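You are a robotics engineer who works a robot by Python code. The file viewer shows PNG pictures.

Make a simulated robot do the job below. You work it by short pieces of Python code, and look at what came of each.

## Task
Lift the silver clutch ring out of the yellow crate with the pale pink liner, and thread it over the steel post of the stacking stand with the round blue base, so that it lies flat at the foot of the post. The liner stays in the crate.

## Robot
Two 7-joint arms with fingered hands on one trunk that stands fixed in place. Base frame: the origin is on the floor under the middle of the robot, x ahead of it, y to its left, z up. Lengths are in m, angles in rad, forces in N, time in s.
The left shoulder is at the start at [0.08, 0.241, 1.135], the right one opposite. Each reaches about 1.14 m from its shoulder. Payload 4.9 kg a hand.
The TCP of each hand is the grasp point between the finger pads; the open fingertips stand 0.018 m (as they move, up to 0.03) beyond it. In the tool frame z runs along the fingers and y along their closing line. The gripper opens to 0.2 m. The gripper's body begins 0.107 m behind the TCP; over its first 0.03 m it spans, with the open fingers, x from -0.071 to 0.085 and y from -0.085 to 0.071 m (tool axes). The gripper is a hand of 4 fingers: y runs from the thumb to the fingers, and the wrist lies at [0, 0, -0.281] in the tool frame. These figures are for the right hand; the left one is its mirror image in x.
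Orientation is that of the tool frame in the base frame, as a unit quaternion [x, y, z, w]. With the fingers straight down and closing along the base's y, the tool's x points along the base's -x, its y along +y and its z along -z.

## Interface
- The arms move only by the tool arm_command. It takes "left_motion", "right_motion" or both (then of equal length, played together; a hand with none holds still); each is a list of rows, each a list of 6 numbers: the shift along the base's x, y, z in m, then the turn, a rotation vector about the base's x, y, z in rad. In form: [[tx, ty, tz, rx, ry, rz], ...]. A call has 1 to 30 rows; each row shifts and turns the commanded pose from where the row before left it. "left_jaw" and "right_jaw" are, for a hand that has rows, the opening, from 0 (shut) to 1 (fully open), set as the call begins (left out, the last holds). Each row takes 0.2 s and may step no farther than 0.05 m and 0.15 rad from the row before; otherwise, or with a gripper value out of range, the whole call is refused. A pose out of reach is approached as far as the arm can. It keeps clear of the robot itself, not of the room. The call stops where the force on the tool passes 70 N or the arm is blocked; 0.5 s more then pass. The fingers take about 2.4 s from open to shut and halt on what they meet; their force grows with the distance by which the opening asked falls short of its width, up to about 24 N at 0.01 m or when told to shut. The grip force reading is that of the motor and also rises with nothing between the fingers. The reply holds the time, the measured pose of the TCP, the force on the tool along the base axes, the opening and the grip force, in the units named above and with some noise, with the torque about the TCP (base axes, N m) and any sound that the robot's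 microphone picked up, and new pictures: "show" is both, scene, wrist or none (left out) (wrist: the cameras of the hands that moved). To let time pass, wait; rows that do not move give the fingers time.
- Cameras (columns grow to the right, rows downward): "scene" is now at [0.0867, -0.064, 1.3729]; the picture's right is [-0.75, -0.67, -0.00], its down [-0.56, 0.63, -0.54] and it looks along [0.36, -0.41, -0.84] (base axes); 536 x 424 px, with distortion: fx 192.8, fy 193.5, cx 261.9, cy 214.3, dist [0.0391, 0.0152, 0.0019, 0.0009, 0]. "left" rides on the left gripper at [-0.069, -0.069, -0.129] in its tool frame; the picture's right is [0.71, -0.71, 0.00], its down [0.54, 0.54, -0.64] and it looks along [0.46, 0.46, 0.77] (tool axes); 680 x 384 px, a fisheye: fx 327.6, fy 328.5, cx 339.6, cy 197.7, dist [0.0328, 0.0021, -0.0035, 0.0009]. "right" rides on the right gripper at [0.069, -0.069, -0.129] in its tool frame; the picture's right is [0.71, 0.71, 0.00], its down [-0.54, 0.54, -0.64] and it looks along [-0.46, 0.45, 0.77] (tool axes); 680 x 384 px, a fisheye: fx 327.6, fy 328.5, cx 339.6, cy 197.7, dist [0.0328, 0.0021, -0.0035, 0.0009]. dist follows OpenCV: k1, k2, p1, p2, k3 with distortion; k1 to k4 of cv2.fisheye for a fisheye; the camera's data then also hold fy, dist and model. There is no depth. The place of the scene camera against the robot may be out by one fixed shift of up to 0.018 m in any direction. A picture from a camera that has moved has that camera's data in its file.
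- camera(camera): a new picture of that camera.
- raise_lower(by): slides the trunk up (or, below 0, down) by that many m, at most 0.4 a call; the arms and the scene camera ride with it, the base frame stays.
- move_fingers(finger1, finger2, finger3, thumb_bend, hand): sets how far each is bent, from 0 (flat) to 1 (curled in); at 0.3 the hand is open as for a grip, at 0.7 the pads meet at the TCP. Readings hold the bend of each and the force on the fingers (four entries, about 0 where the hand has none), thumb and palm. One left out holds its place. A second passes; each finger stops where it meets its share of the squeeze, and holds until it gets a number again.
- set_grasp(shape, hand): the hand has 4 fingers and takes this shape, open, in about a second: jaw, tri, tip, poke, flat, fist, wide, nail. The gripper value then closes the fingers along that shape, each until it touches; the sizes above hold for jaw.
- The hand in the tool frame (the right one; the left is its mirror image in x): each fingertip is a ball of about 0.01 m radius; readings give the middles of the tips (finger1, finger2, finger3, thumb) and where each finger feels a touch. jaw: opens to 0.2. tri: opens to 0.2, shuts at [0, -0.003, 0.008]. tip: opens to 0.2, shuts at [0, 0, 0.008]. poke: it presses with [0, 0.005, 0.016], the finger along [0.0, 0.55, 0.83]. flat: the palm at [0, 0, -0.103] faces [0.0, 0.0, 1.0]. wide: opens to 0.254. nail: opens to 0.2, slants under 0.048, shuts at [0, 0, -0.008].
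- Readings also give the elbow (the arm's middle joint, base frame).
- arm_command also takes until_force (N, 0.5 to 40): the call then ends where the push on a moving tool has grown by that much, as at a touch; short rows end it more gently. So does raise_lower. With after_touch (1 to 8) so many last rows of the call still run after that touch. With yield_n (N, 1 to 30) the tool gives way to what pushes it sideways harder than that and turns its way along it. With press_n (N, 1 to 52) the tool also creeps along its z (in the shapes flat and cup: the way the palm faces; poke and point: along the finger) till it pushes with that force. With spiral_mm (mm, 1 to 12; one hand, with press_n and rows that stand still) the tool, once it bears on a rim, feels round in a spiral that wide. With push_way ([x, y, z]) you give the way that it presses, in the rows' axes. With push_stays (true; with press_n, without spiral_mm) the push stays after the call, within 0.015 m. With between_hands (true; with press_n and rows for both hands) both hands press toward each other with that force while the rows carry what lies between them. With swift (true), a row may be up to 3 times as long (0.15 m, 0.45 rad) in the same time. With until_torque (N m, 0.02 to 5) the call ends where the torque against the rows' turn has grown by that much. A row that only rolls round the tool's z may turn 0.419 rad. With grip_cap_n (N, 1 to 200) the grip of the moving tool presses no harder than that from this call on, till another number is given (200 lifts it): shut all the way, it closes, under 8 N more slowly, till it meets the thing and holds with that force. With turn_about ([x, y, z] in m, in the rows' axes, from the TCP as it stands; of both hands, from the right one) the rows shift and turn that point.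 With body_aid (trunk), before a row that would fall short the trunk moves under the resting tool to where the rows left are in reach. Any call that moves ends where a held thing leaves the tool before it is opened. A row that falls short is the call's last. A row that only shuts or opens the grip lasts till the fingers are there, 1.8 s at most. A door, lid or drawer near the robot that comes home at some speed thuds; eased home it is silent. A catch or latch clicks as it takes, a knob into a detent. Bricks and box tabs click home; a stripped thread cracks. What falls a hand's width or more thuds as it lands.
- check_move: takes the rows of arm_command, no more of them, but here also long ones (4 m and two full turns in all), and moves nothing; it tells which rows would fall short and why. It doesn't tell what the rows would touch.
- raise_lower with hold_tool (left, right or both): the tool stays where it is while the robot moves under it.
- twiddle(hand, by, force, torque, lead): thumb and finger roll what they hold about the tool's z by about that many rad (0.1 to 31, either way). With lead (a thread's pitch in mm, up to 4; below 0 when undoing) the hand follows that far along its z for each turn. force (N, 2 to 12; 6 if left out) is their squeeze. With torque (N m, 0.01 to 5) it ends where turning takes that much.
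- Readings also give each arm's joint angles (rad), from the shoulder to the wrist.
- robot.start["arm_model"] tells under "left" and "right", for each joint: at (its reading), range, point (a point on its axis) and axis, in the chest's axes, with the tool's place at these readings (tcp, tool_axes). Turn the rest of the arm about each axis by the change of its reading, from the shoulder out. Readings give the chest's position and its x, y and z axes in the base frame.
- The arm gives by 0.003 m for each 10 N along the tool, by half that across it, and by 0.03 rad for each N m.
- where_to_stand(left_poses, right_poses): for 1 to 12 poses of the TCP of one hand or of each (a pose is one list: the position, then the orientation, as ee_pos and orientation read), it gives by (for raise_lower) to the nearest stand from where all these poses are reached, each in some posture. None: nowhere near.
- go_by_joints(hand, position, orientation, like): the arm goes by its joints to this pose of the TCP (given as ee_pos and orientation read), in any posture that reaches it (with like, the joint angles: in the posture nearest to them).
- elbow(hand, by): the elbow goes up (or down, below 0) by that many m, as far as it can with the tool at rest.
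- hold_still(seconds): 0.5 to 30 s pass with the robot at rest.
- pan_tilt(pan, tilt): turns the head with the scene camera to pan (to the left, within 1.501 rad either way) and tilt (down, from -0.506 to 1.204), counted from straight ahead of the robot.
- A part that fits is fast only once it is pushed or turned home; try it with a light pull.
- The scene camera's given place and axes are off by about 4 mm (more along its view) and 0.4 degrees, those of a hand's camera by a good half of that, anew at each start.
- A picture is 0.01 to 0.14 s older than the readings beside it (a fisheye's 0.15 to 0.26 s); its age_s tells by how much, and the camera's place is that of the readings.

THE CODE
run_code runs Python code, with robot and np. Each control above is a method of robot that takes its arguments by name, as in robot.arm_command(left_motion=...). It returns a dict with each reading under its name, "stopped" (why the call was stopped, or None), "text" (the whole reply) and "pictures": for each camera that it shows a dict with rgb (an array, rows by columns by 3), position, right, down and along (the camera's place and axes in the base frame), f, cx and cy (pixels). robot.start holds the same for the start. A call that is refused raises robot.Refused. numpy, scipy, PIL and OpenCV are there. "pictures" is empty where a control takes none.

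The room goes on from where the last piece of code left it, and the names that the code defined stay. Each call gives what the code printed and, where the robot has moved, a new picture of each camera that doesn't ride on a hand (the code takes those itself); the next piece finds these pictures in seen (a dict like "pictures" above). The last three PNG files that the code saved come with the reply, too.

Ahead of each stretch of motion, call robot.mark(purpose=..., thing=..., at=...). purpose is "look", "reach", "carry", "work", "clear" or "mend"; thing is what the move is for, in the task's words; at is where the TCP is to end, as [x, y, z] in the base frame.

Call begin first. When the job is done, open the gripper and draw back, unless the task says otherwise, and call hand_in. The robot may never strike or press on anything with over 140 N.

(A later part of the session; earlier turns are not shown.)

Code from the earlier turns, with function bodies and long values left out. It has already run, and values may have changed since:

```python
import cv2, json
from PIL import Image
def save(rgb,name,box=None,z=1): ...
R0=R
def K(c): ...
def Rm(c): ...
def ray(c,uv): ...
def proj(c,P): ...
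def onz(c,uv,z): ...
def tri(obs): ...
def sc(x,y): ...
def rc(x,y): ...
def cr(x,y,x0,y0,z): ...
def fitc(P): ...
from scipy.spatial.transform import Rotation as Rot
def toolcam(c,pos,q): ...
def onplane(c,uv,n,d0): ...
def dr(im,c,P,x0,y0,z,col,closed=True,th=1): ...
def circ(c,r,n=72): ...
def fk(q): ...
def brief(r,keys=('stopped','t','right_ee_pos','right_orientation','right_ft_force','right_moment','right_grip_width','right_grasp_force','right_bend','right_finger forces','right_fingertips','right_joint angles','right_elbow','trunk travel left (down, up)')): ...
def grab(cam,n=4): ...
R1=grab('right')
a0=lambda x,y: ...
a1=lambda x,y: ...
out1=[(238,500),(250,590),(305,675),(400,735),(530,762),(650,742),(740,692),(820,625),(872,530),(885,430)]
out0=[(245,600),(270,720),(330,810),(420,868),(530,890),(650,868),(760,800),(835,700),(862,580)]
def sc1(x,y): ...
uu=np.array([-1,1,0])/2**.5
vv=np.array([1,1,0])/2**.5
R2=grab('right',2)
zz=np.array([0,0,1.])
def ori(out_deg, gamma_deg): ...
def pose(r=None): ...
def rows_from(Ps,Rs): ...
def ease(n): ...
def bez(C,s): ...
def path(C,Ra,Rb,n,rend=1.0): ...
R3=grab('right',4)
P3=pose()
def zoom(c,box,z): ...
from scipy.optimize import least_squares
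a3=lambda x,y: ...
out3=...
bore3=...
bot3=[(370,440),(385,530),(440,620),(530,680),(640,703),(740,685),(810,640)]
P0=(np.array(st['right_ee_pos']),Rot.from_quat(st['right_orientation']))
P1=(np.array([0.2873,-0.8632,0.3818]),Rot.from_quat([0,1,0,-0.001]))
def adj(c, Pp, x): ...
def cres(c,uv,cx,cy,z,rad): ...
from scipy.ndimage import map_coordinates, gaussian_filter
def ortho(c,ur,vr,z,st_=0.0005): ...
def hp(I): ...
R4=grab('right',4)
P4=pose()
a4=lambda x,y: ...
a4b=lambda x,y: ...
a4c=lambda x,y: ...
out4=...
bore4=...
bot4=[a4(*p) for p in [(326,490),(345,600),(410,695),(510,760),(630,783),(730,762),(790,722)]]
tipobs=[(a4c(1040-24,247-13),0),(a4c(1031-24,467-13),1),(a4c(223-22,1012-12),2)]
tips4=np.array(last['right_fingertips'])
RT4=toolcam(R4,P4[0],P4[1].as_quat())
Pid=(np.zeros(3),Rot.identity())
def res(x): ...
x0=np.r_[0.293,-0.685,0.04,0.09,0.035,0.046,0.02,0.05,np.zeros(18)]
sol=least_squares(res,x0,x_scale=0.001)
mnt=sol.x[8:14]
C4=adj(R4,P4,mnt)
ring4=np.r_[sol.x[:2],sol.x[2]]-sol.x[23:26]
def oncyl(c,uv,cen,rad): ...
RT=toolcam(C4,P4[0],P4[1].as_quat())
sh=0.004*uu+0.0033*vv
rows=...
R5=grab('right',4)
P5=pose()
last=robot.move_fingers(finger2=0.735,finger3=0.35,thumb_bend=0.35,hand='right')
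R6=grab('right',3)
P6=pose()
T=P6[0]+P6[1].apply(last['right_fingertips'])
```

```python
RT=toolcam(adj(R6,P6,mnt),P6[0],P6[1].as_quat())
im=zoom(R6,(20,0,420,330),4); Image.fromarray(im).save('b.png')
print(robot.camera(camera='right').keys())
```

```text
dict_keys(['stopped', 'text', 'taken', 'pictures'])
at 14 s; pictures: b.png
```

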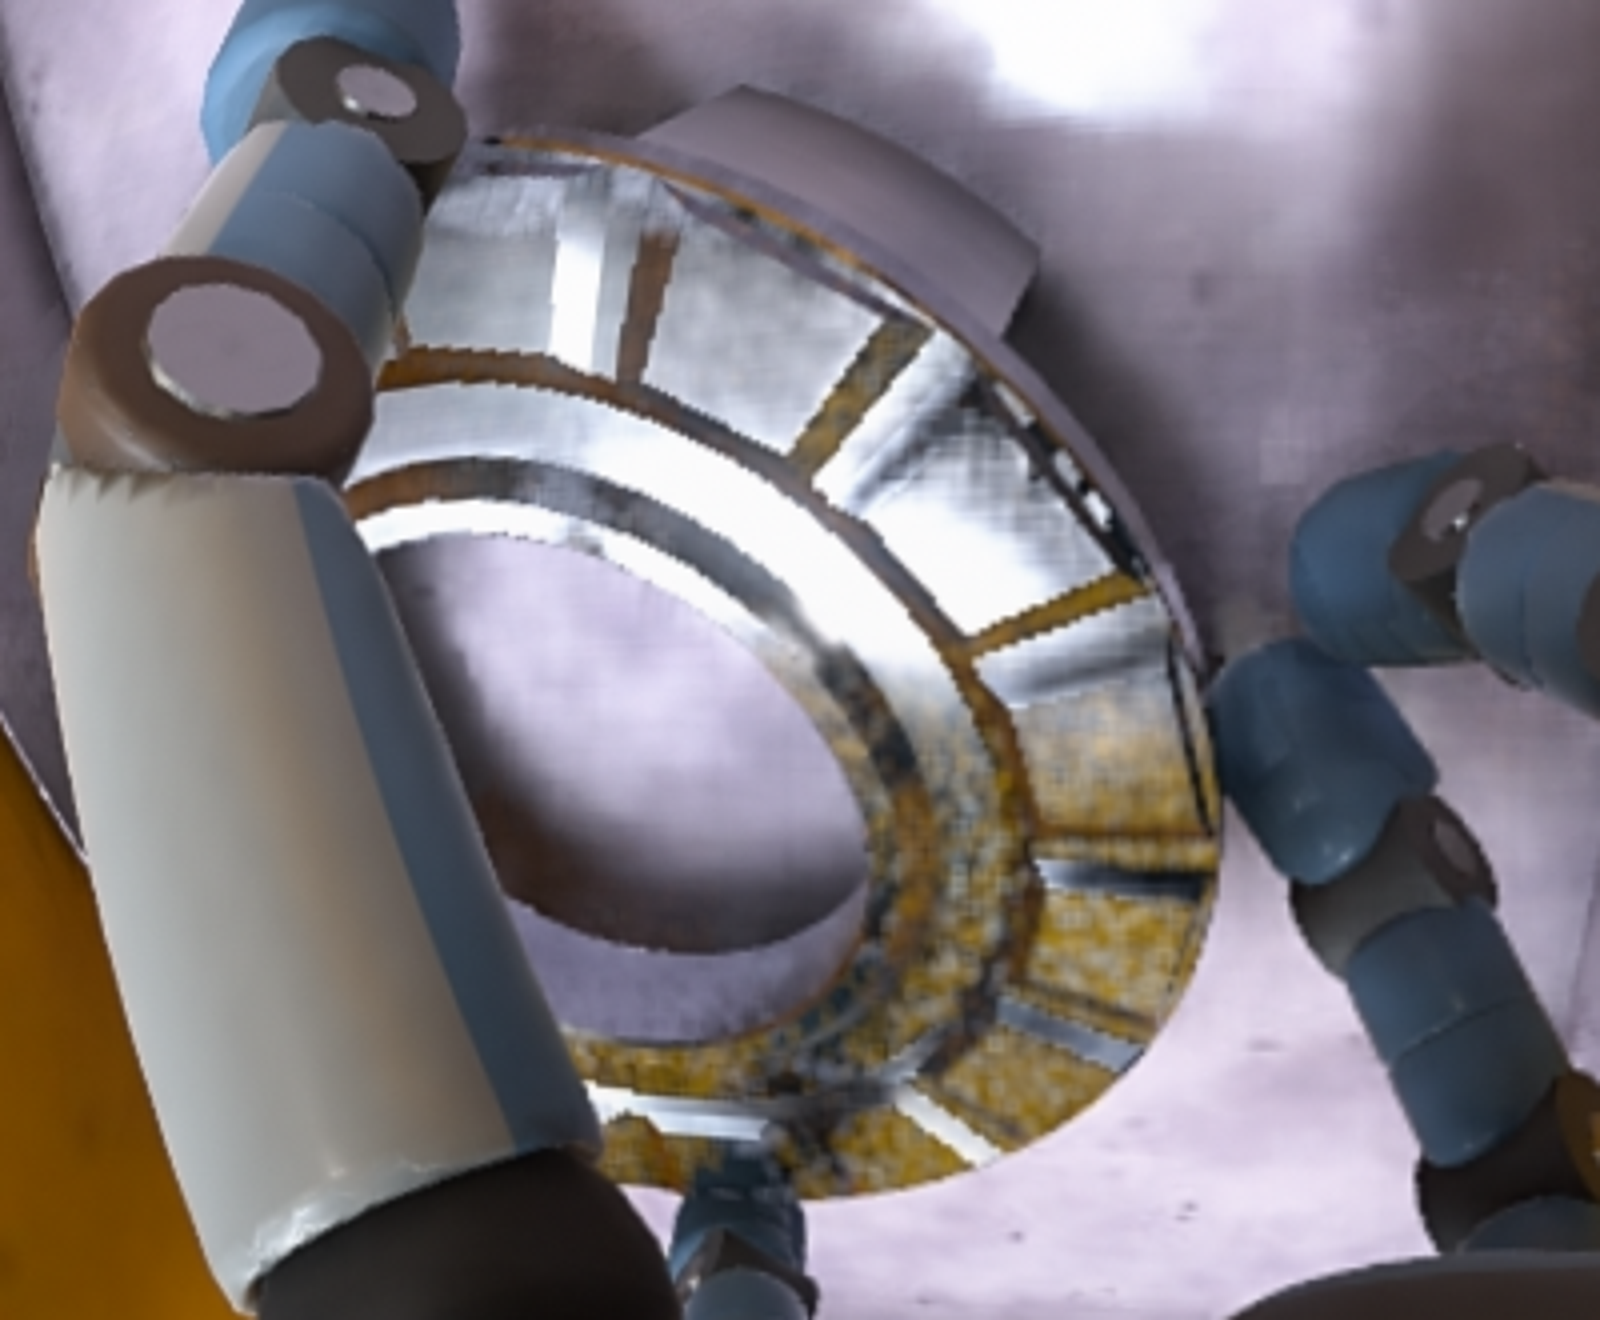

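```python
RO,RB,DT,DB=0.089,0.0441,0.0012,-0.018
def ringfit(c,outer,bore,bot,x0):
    # c: camera in any frame; x = centre of the top face, tilt about x and y; up = given
    def r_(x):
        n=Rot.from_rotvec([x[3],x[4],0]).apply(x0[1]); e=[]
        for uv,rad,h in ((outer,RO,0),(bore,RB,DT),(bot,RB,DB)):
            if not len(uv): continue
            cen=x[:3]+h*n; d=ray(c,uv); t=((cen-c['position'])@n)/(d@n); P=c['position']+d*t[:,None]
            e.append((np.linalg.norm(P-cen,axis=1)-rad)/t*c['f'])
        return np.concatenate(e)
    s_=least_squares(r_,np.r_[x0[0],0,0],x_scale=[.001,.001,.001,.01,.01])
    return s_.x[:3],Rot.from_rotvec([s_.x[3],s_.x[4],0]).apply(x0[1]),np.sqrt(np.mean(s_.fun**2))
a6=lambda x,y:cr(x,y,20,0,4)
o6=[a6(*p) for p in [(500,140),(620,158),(760,212),(900,300),(1030,425),(1140,570),(1222,790),(1216,900),(1180,1010),(1100,1105),(990,1167),(850,1197),(620,1184)]]
b6=[a6(*p) for p in [(380,550),(480,534),(600,558),(720,620),(810,710),(865,830),(855,940),(790,1015),(690,1042),(580,1035)]]
t6=[a6(*p) for p in [(510,897),(600,938),(700,953),(790,935),(855,895)]]
cT,nT,e=ringfit(RT,o6,b6,t6,([-0.07,-0.06,-0.014],np.array([0,0,-1.])))
print(cT,nT,e,np.hypot(*cT[:2])); print('world',P6[0]+P6[1].apply(cT),P6[1].apply(nT))
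for t in last['right_fingertips']:
    d=np.array(t)-cT; print('tip: radial',np.linalg.norm(d-(d@nT)*nT).round(4),'height',(d@nT).round(4))
```

```text
[-0.0721 -0.0614 -0.0091] [ 0.0094 -0.0056 -0.9999] 0.9406200701976567 0.09468176040405378
world [ 0.2983 -0.6821  0.0468] [-0.0014 -0.0146  0.9999]
tip: radial 0.1105 height -0.0175
tip: radial 0.0979 height -0.012
tip: radial 0.0983 height 0.0023
tip: radial 0.0983 height -0.0047
at 14 s; pictures: none, as the robot has not moved
```

```python
robot.mark(purpose='carry',thing='silver clutch ring',at=[0.66,-0.42,0.29])
rows=[[0,0,d,0,0,0] for d in (0.002,0.004,0.006,0.006,0.005,0.003)]+[[0,0,0,0,0,0]]*3
last=robot.arm_command(right_motion=rows); brief(last)
R7=grab('right',3); P7=pose(); Image.fromarray(zoom(R7,(20,0,420,330),4)).save('b.png'); save(R7['rgb'],'r.png',None,2)
```

```text
stopped stopped in row 9 (right hand): the held thing left the tool; the commanded pose is now the measured one
t 16.3
right_ee_pos [0.3615, -0.6101, 0.0622]
right_orientation [0.708, 0.706, 0.019, 0.004]
right_ft_force [-0.1, -0.2, 3.1]
right_moment [-0.33, 0.01, 0.01]
right_grip_width 0.0893
right_grasp_force 1.2
right_bend [0.66, 0.73, 0.21, 0.36]
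right_finger forces [0.0, 0.0, 2.6, 0.1, 0.0, 0.0]
right_fingertips [[0.02, -0.0004, 0.0089], [-0.0001, 0.0033, 0.0029], [-0.1233, -0.0014, 0.0013], [0.0001, -0.1019, 0.0083]]
right_joint angles [1.262, 0.143, -0.4, 1.026, 0.106, -1.15, -0.906]
right_elbow [0.1263, -0.33, 0.546]
trunk travel left (down, up) [-0.003, 0.837]
* left_mean force [-0.06, -0.63, 0.14]
* right_mean force [-0.57, -0.74, 0.57]
* right_touch [None, None, [-0.1233, -0.0023, 0.0089], None]
* right joints allow a turn about the tool's z of [3.84, -2.094]
* stopped in row 9 (right hand) the held thing left the tool; the commanded pose is now the measured one
at 16 s; pictures: scene, b.png, r.png
```

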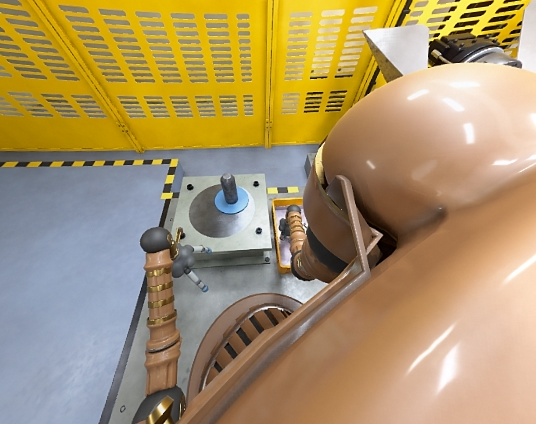

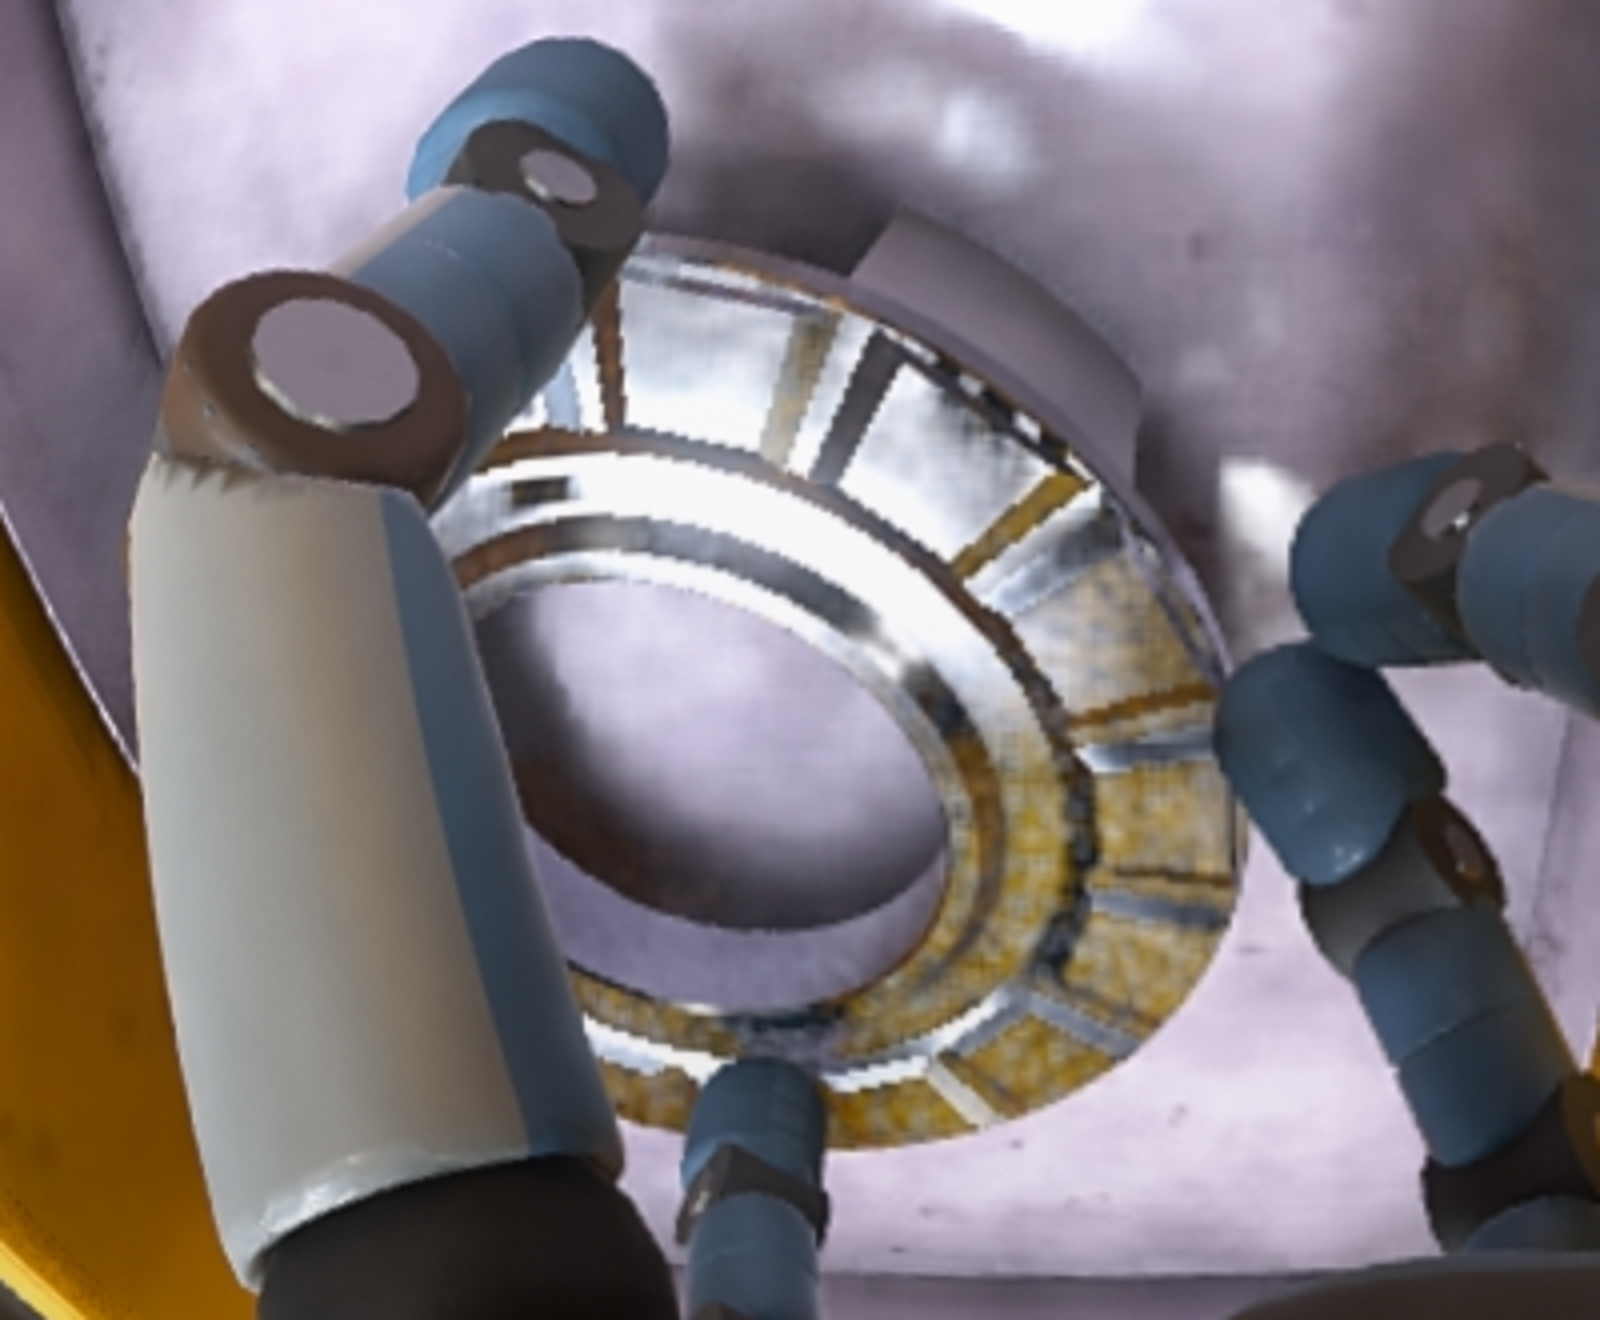

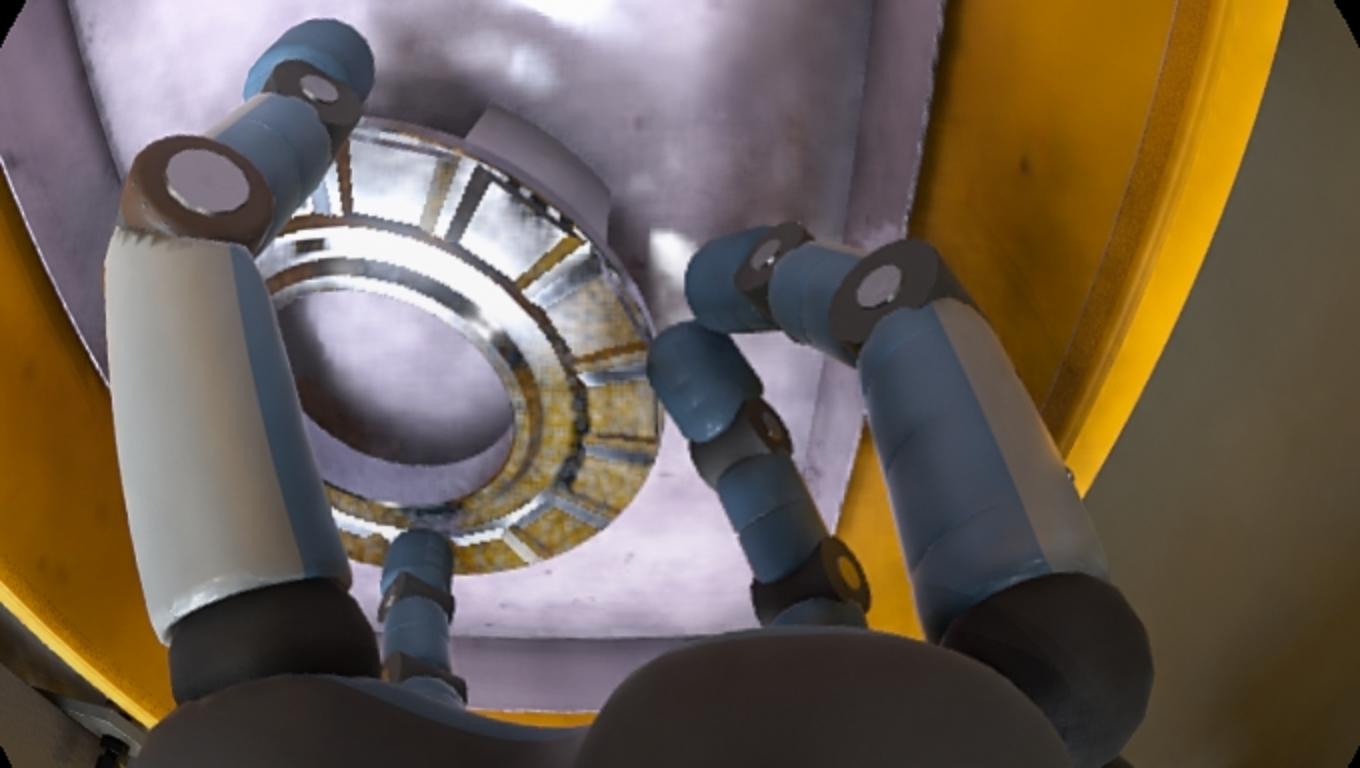

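```python
C7=adj(R7,P7,mnt)
o7=[a6(*p) for p in [(650,250),(760,268),(870,312),(990,385),(1100,480),(1170,580),(1243,850),(1215,960),(1140,1055),(1020,1120),(870,1150),(640,1125)]]
b7=[a6(*p) for p in [(500,600),(600,580),(720,598),(830,650),(910,730),(948,830),(925,930),(850,992),(740,1012),(620,990)]]
t7=[a6(*p) for p in [(540,835),(640,902),(760,932),(860,915),(930,868)]]
ring7,n7,e=ringfit(C7,o7,b7,t7,([0.31,-0.69,0.047],zz)); print(ring7,n7,e,ring7@uu,ring7@vv)
print(fitc(onz(C7,o7,0.0465)),fitc(onz(C7,b7,0.0477)))
```

```text
[ 0.3181 -0.6946  0.047 ] [-0.0049 -0.0054  1.    ] 0.7575028370522977 -0.7161080213954683 -0.2661965726043544
(array([ 0.3185, -0.6951]), np.float64(0.08921567158781485), np.float64(0.0005376226511775015)) (array([ 0.3183, -0.6954]), np.float64(0.04431581891074538), np.float64(0.0004281751344541557))
at 16 s; pictures: none, as the robot has not moved
```

```python
ring=np.array([0.3183,-0.6950,0.047])
Rg=ori(225,0); pc_,Rc_=pose()
Pn=np.array([ring[0],ring[1],0.082])
robot.mark(purpose='mend',thing='silver clutch ring',at=[float(ring[0]),float(ring[1]),0.054])
ss=np.array([0,0.13,0.27,0.41,0.55,0.68,0.79,0.88,0.95,1.0])
Cc=[pc_,pc_+[-0.003,-0.004,0.028],Pn+[0.008,0.015,0.008],Pn]
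Ps=[bez(Cc,s_) for s_ in ss]; rv=(Rg*Rc_.inv()).as_rotvec(); Rs=[Rot.from_rotvec(rv*s_)*Rc_ for s_ in ss]
rows=rows_from(Ps,Rs); print(np.array(Ps))
print(robot.check_move(right_motion=rows+[[0,0,-0.03,0,0,0]])['text'])
last=robot.arm_command(right_motion=rows,right_jaw=1.0); brief(last); print(last['right_shape'])
R8=grab('right',3); P8=pose(); C8=adj(R8,P8,mnt)
im=zoom(R8,(0,0,680,384),2)
dr(im,C8,circ(ring,RO),0,0,2,(255,0,0)); dr(im,C8,circ(ring+[0,0,DT],RB),0,0,2,(0,255,0))
Image.fromarray(im).save('r.png')
```

```text
[[ 0.3615 -0.6101  0.0622]
 [ 0.359  -0.6146  0.0717]
 [ 0.3537 -0.6247  0.0791]
 [ 0.3468 -0.6385  0.0838]
 [ 0.3389 -0.6541  0.0862]
 [ 0.3317 -0.6687  0.0866]
 [ 0.326  -0.6799  0.0858]
 [ 0.3221 -0.6876  0.0845]
 [ 0.3197 -0.6924  0.0831]
 [ 0.3183 -0.695   0.082 ]]
every row is in reach
right fingertips at the last pose, as now bent (base frame): [[0.319, -0.675, 0.043], [0.323, -0.695, 0.049], [0.317, -0.818, 0.05], [0.217, -0.695, 0.043]]
stopped None
t 18.5
right_ee_pos [0.3189, -0.6948, 0.0818]
right_orientation [0.709, 0.705, 0.003, -0.002]
right_ft_force [-0.8, -0.4, -0.7]
right_moment [-0.02, 0.01, 0.0]
right_grip_width 0.1997
right_grasp_force 0.0
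right_bend [0.3, 0.3, 0.3, 0.3]
right_finger forces [0.0, 0.0, 0.0, 0.0, 0.0, 0.1]
right_fingertips [[0.1097, -0.0003, 0.0073], [0.0012, 0.1104, 0.0083], [-0.11, 0.0007, 0.0082], [-0.0001, -0.1095, 0.0069]]
right_joint angles [1.318, 0.253, -0.339, 0.934, 0.098, -1.18, -1.021]
right_elbow [0.1299, -0.3836, 0.5629]
trunk travel left (down, up) [-0.003, 0.837]
* right joints allow a turn about the tool's z of [4.189, -2.094]
jaw
at 18 s; pictures: scene, r.png
```

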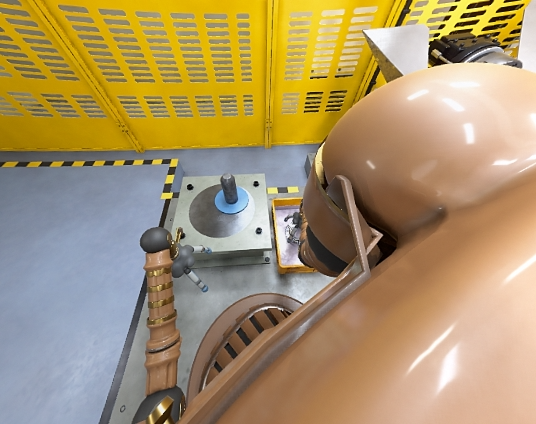

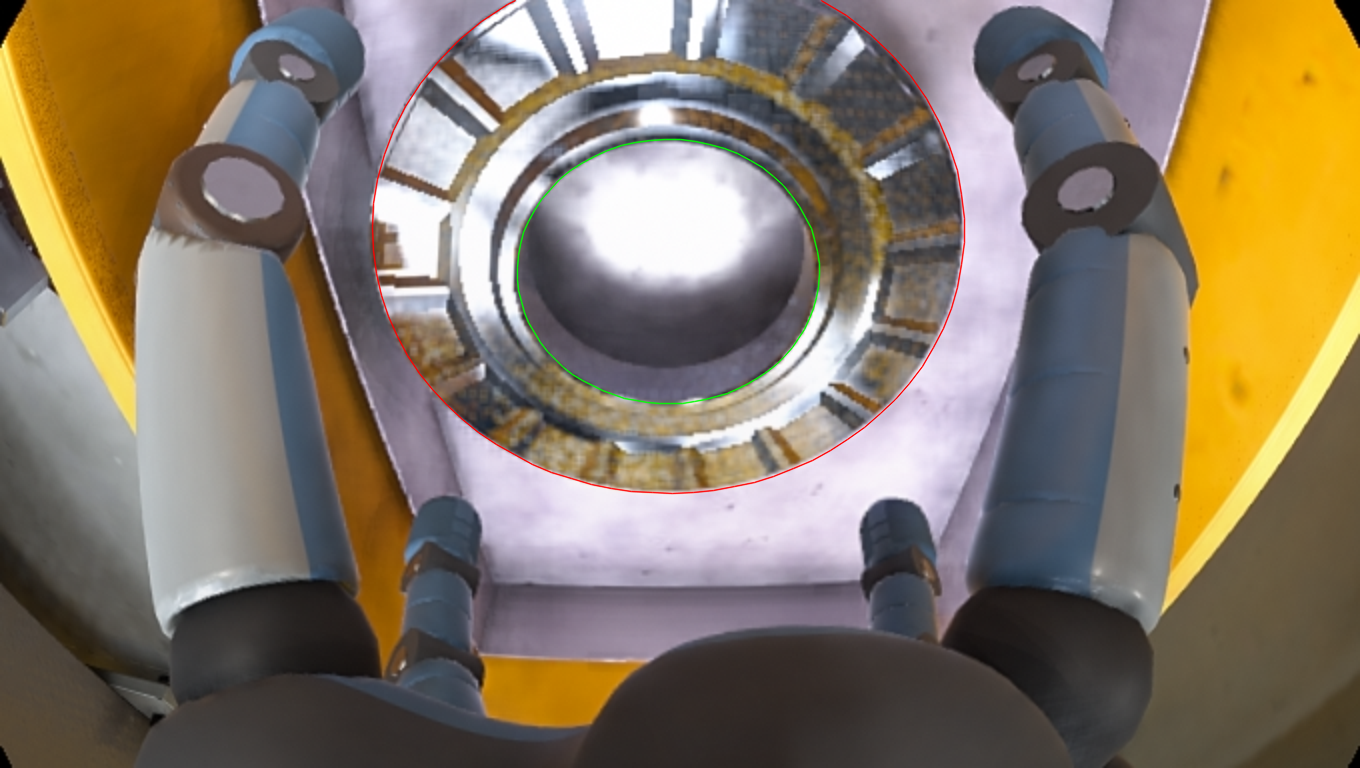

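```python
robot.mark(purpose='reach',thing='silver clutch ring',at=[float(ring[0]),float(ring[1]),0.051])
pc_,Rc_=pose()
rows,Ps,Rs=path([pc_,[ring[0],ring[1],0.051]],Rc_,Rg,5)
last=robot.arm_command(right_motion=rows); brief(last,('stopped','right_ee_pos','right_ft_force','right_finger forces'))
if last['stopped'] is None and max(last['right_finger forces'])<1:
    last=robot.arm_command(right_motion=[[0,0,0,0,0,0]],right_jaw=0.0); brief(last)
R9=grab('right',3); P9=pose(); save(R9['rgb'],'r.png',None,2)
```

```text
max step 0.008379366047619592 0.002493280236300952
stopped None
right_ee_pos [0.3187, -0.6939, 0.0504]
right_ft_force [-0.4, 0.1, 0.7]
right_finger forces [0.0, 0.1, 0.0, 0.0, 0.0, 0.0]
* right joints allow a turn about the tool's z of [4.189, -2.094]
stopped None
t 21.5
right_ee_pos [0.3188, -0.6942, 0.0505]
right_orientation [0.706, 0.708, 0.004, 0.001]
right_ft_force [0.1, 0.5, -0.1]
right_moment [-0.09, -0.06, -0.06]
right_grip_width 0.1761
right_grasp_force 24.5
right_bend [0.35, 0.36, 0.36, 0.34]
right_finger forces [11.1, 11.3, 10.0, 0.0, 11.5, 0.0]
right_fingertips [[0.0985, -0.0003, 0.0081], [-0.0001, 0.094, 0.0082], [-0.0959, -0.0006, 0.0093], [0.0, -0.0992, 0.0089]]
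right_joint angles [1.285, 0.309, -0.337, 0.763, 0.124, -1.058, -1.026]
right_elbow [0.139, -0.4056, 0.5715]
trunk travel left (down, up) [-0.003, 0.837]
* left_mean force [-0.12, -0.02, 0.02]
* right_mean force [0.05, -0.05, -0.19]
* right_touch [[0.0916, -0.0001, 0.0081], [0.0007, 0.0863, 0.0081], [-0.0884, 0.001, 0.009], [-0.0005, -0.0921, 0.0062]]
* right joints allow a turn about the tool's z of [4.189, -2.094]
at 22 s; pictures: scene, r.png
```

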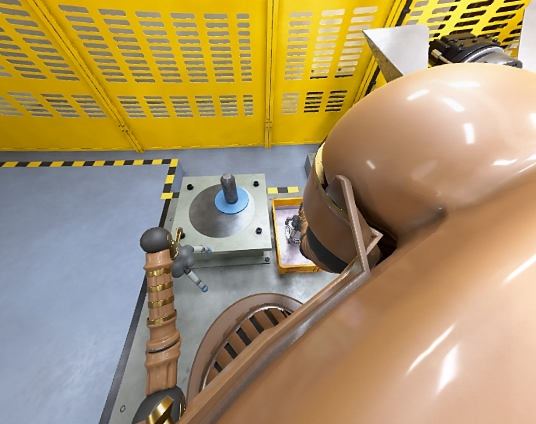

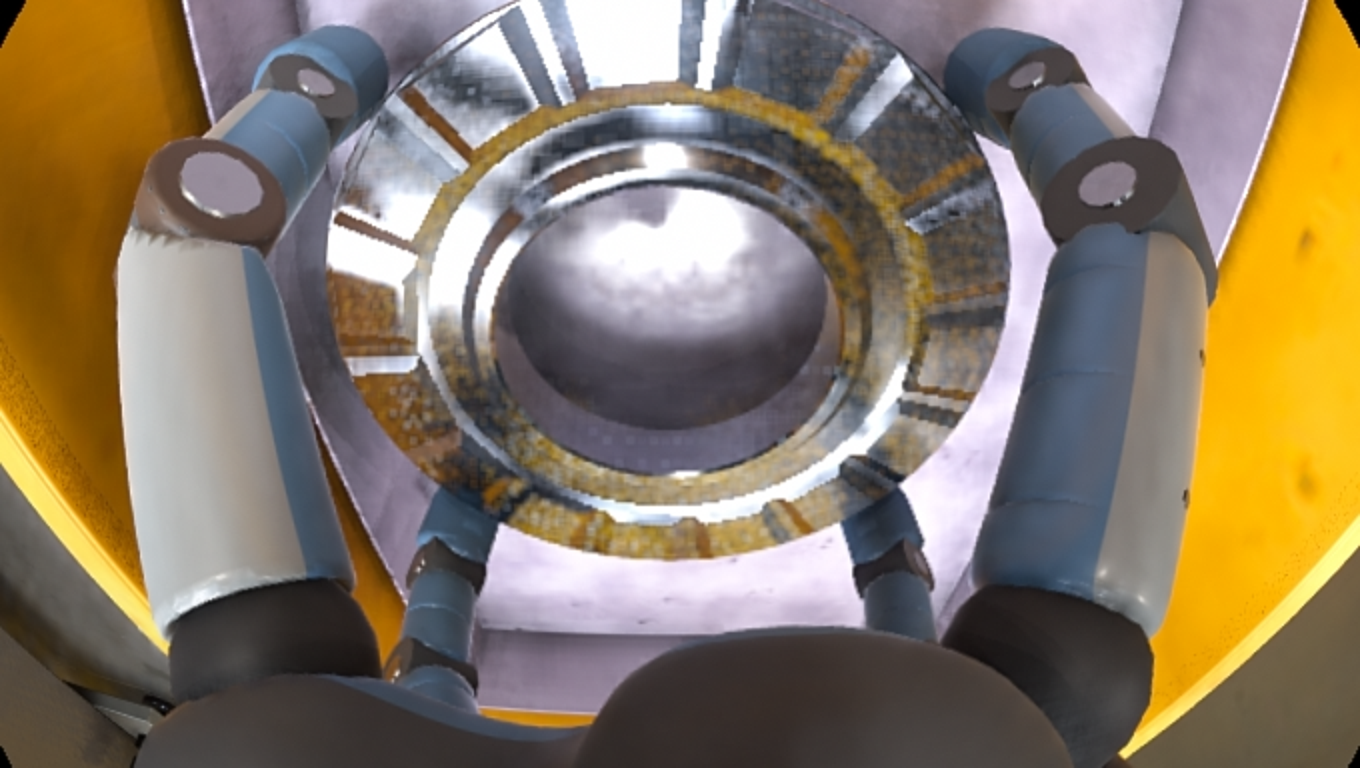

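```python
robot.mark(purpose='carry',thing='silver clutch ring',at=[0.729,-0.49,0.53])
rows=[[0,0,d,0,0,0] for d in (0.003,0.007,0.011,0.013,0.011,0.005)]
last=robot.arm_command(right_motion=rows); brief(last)
R10=grab('right',3); P10=pose(); save(R10['rgb'],'r.png',None,2)
```

```text
stopped stopped in row 6 (right hand): the held thing left the tool; the commanded pose is now the measured one
t 23.1
right_ee_pos [0.3185, -0.6978, 0.0968]
right_orientation [0.706, 0.708, -0.001, 0.005]
right_ft_force [0.8, -0.1, 0.9]
right_moment [0.01, 0.05, 0.01]
right_grip_width 0.1054
right_grasp_force 0.1
right_bend [0.56, 0.56, 0.56, 0.43]
right_finger forces [0.1, 0.0, 0.0, 0.0, 0.0, 0.1]
right_fingertips [[0.0455, 0.0003, 0.0082], [0.0004, 0.0447, 0.0085], [-0.0451, 0.0002, 0.007], [0.0003, -0.0799, 0.0087]]
right_joint angles [1.321, 0.225, -0.323, 1.011, 0.077, -1.211, -1.033]
right_elbow [0.1249, -0.3723, 0.5593]
trunk travel left (down, up) [-0.003, 0.837]
* right joints allow a turn about the tool's z of [4.189, -2.094]
* stopped in row 6 (right hand) the held thing left the tool; the commanded pose is now the measured one
at 24 s; pictures: scene, r.png
```

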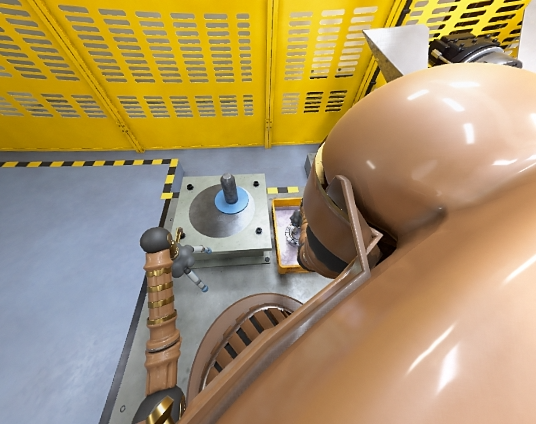

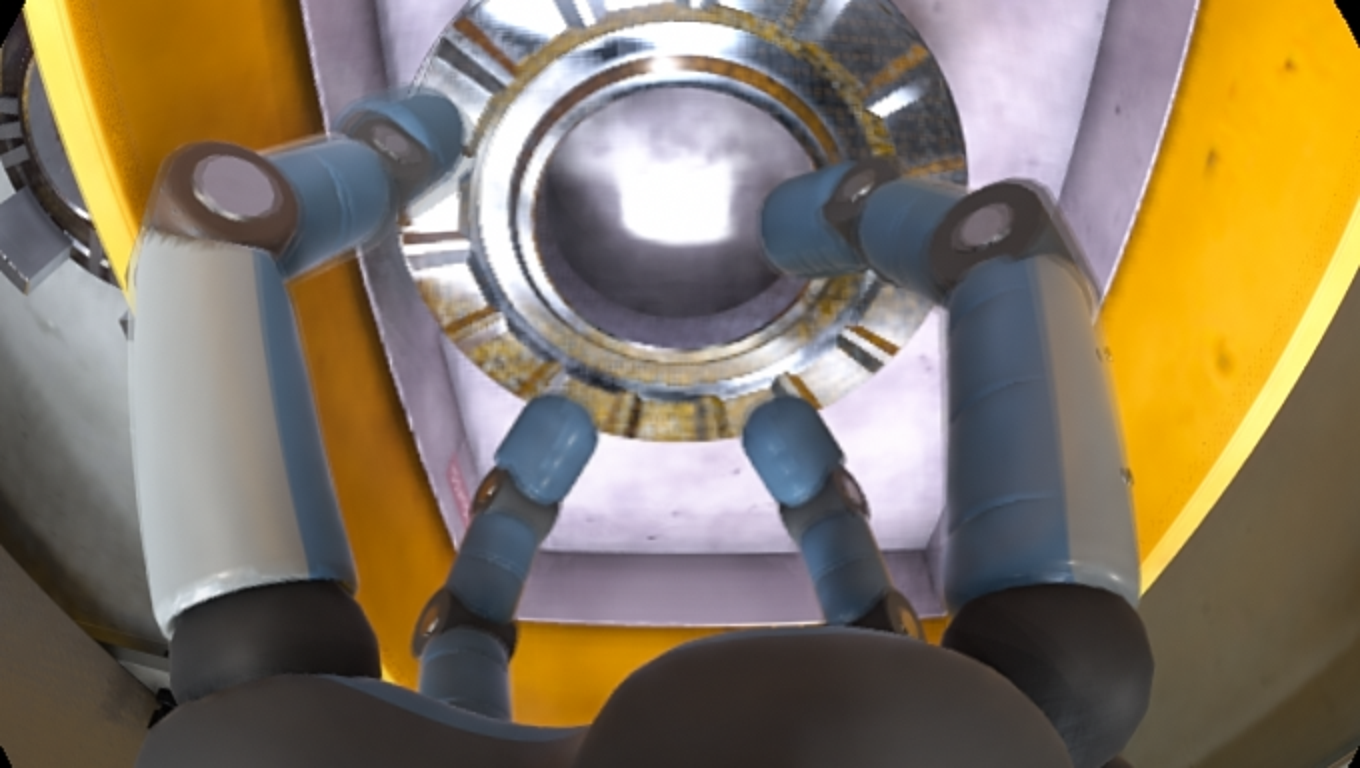

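```python
C5=adj(R5,P5,mnt); C6=adj(R6,P6,mnt)
ring6=P6[0]+P6[1].apply(cT)
print('R6 lug',oncyl(C6,[a6(*p) for p in [(630,140),(742,86),(900,155),(1040,255),(1003,338),(1222,660),(560,125),(1090,460)]],ring6,RO))
print('R7 lug',oncyl(C7,[a6(*p) for p in [(848,275),(903,210),(1142,395),(1135,485),(700,232)]],ring7,RO))
print('R5 lug',oncyl(C5,[rc(*p) for p in [(322,41),(382,15),(537,98),(516,140),(634,305)]],ring4,RO))
R10=grab('right',3); C10=adj(R10,P10,mnt); Image.fromarray(zoom(R10,(170,0,510,240),4)).save('a.png')
Image.fromarray(zoom(R2,(370,0,530,50),8)).save('b.png')
Image.fromarray(zoom(R10,(0,10,90,180),6)).save('c.png')
print(robot.camera(camera='right')['text'])
```

```text
R6 lug [[  0.0404 114.2083]
 [  0.0058 114.2754]
 [  0.0089  99.4089]
 [  0.0072  85.3353]
 [  0.0388  84.8648]
 [  0.0161  45.8262]
 [  0.0388 120.0036]
 [  0.0436  74.9991]]
R7 lug [[  0.0393 106.6005]
 [  0.0087 106.3105]
 [  0.0102  77.408 ]
 [  0.039   76.9948]
 [  0.0383 119.3388]]
R5 lug [[  0.044  112.758 ]
 [  0.0116 112.6449]
 [  0.0084  85.0501]
 [  0.0399  84.6121]
 [  0.0042  41.2672]]
taken
at 27 s; pictures: a.png, b.png, c.png
```

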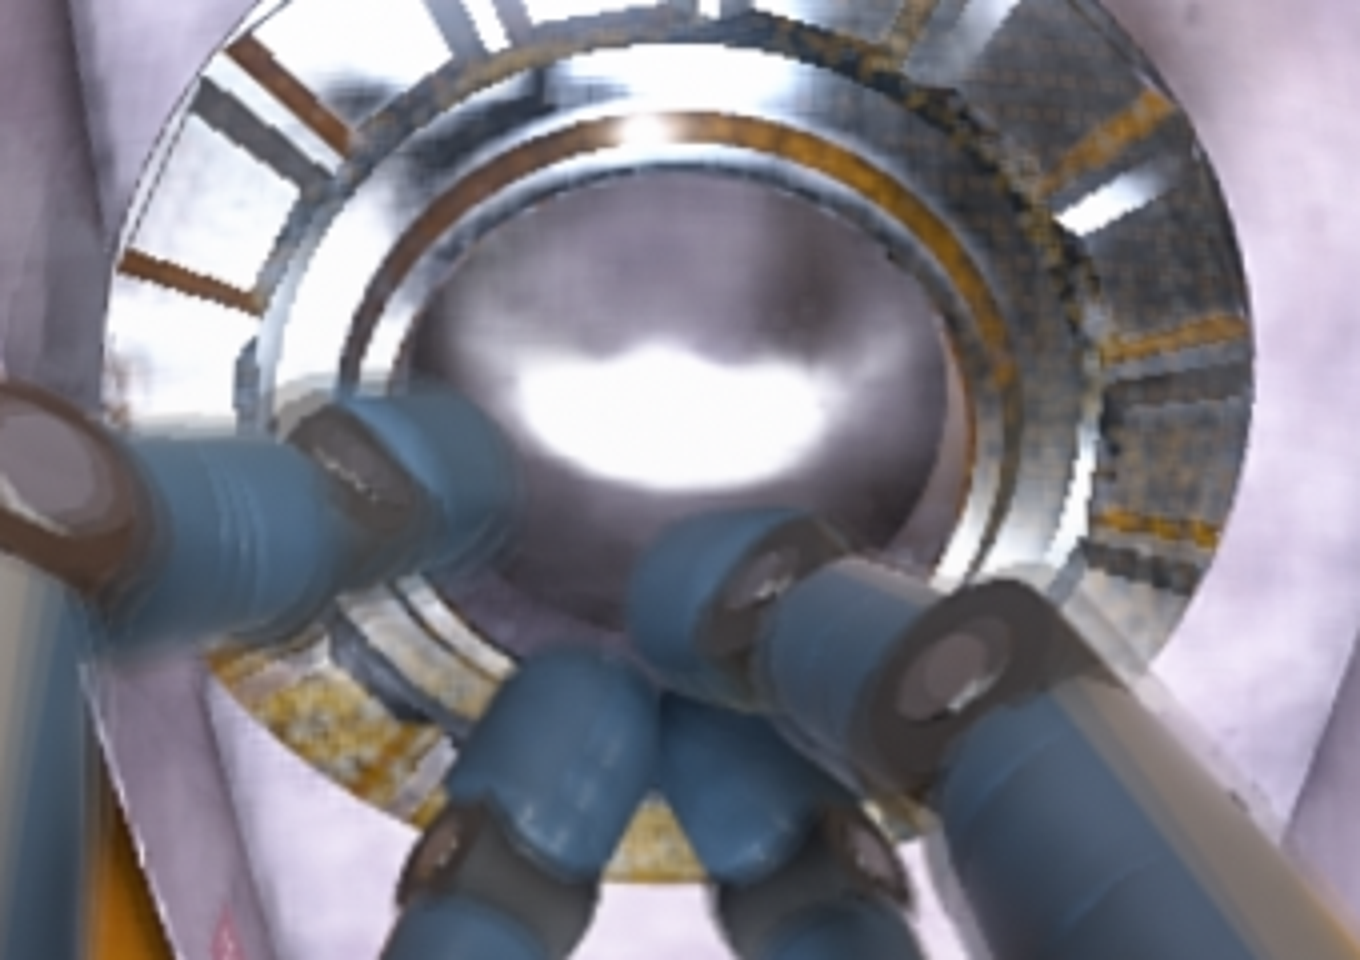

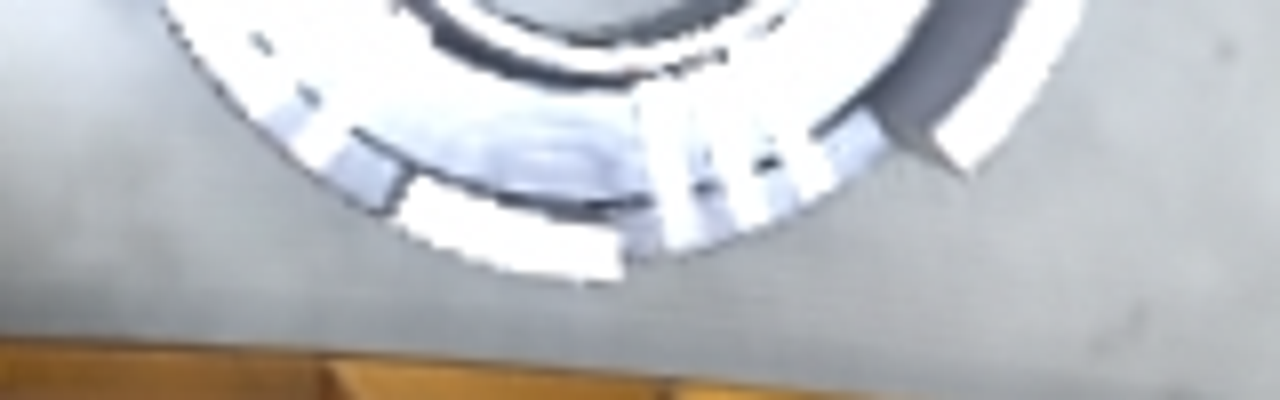

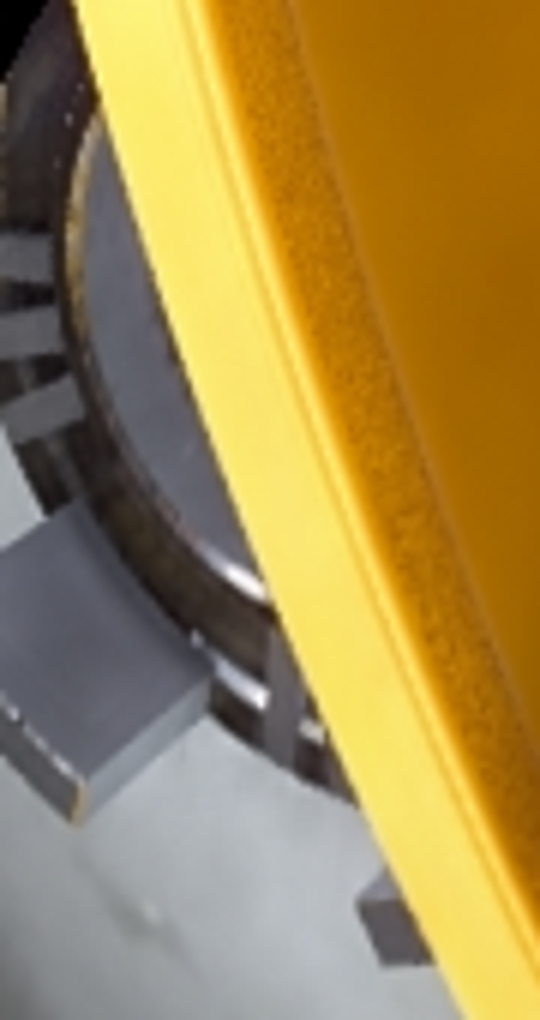

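```python
P2=(np.array([0.2867,-0.8614,0.384]),P1[1]); C2=adj(R2,P2,mnt)
b2=lambda x,y:cr(x,y,370,0,8)
rim=onz(C2,[b2(*p) for p in [(160,8),(215,85),(300,165),(380,212),(660,258),(760,228),(880,152)]],0.012); f=fitc(rim); print('other ring',f)
def fitfix(P,rad,c0): return least_squares(lambda c:np.hypot(*(P[:,:2]-c).T)-rad,c0).x
oc=fitfix(rim,0.089,f[0]); print(oc)
lp=onz(C2,[b2(*p) for p in [(395,218),(622,281),(968,176),(410,172),(622,228),(932,135)]],0.043)
print(np.degrees(np.arctan2(lp[:,1]-oc[1],lp[:,0]-oc[0])),np.hypot(lp[:,0]-oc[0],lp[:,1]-oc[1]))
R10=grab('right',4); C10=adj(R10,P10,mnt); Image.fromarray(zoom(R10,(170,0,510,240),4)).save('a.png')
a10=lambda x,y:cr(x,y,170,0,4)
o10=[a10(*p) for p in [(255,10),(170,110),(120,225),(104,340),(210,670),(300,762),(400,822),(650,882),(1160,665),(1225,540),(1253,390),(1235,240),(1170,95),(1100,5)]]
b10=[a10(*p) for p in [(412,345),(460,260),(560,195),(680,174),(800,197),(900,265),(960,360),(970,470),(935,570)]]
print(fitc(onz(C10,o10,0.0465)),fitc(onz(C10,b10,0.0477)))
ring10=np.r_[fitc(onz(C10,o10,0.0465))[0],0.0465]
def polar(c,cen,r0=0.05,r1=0.095):
    A,Rr=np.meshgrid(np.radians(np.arange(0,360,0.25)),np.arange(r1,r0,-0.0003))
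    P=np.c_[cen[0]+(Rr*np.cos(A)).ravel(),cen[1]+(Rr*np.sin(A)).ravel(),np.full(A.size,cen[2]+0.001)]; q=proj(c,P)
    return np.stack([map_coordinates(np.asarray(c['rgb'],float)[...,k],[q[:,1],q[:,0]],order=1,cval=0).reshape(A.shape) for k in range(3)],-1)
im=np.vstack([polar(adj(R3,P3,mnt),ring4),polar(C4,ring4),polar(C7,ring7),polar(C8,ring),polar(C10,ring10)]).clip(0,255).astype(np.uint8).copy()
for a in range(0,360,30): cv2.putText(im,str(a),(a*4,12),0,0.45,(255,0,0),1); cv2.line(im,(a*4,0),(a*4,im.shape[0]),(255,0,0),1)
Image.fromarray(im).save('b.png')
```

```text
other ring (array([ 0.1092, -0.8194]), np.float64(0.0895962855660189), np.float64(0.00030648766332515233))
[ 0.1098 -0.8189]
[18.8823 48.4679 94.9867 17.4309 48.0262 94.7694] [0.0864 0.0861 0.0912 0.0779 0.0762 0.0805]
(array([ 0.3136, -0.6893]), np.float64(0.08947511627639966), np.float64(0.0006970515530094843)) (array([ 0.3138, -0.6892]), np.float64(0.04408633157523074), np.float64(0.0003080561850594984))
at 27 s; pictures: a.png, b.png
```

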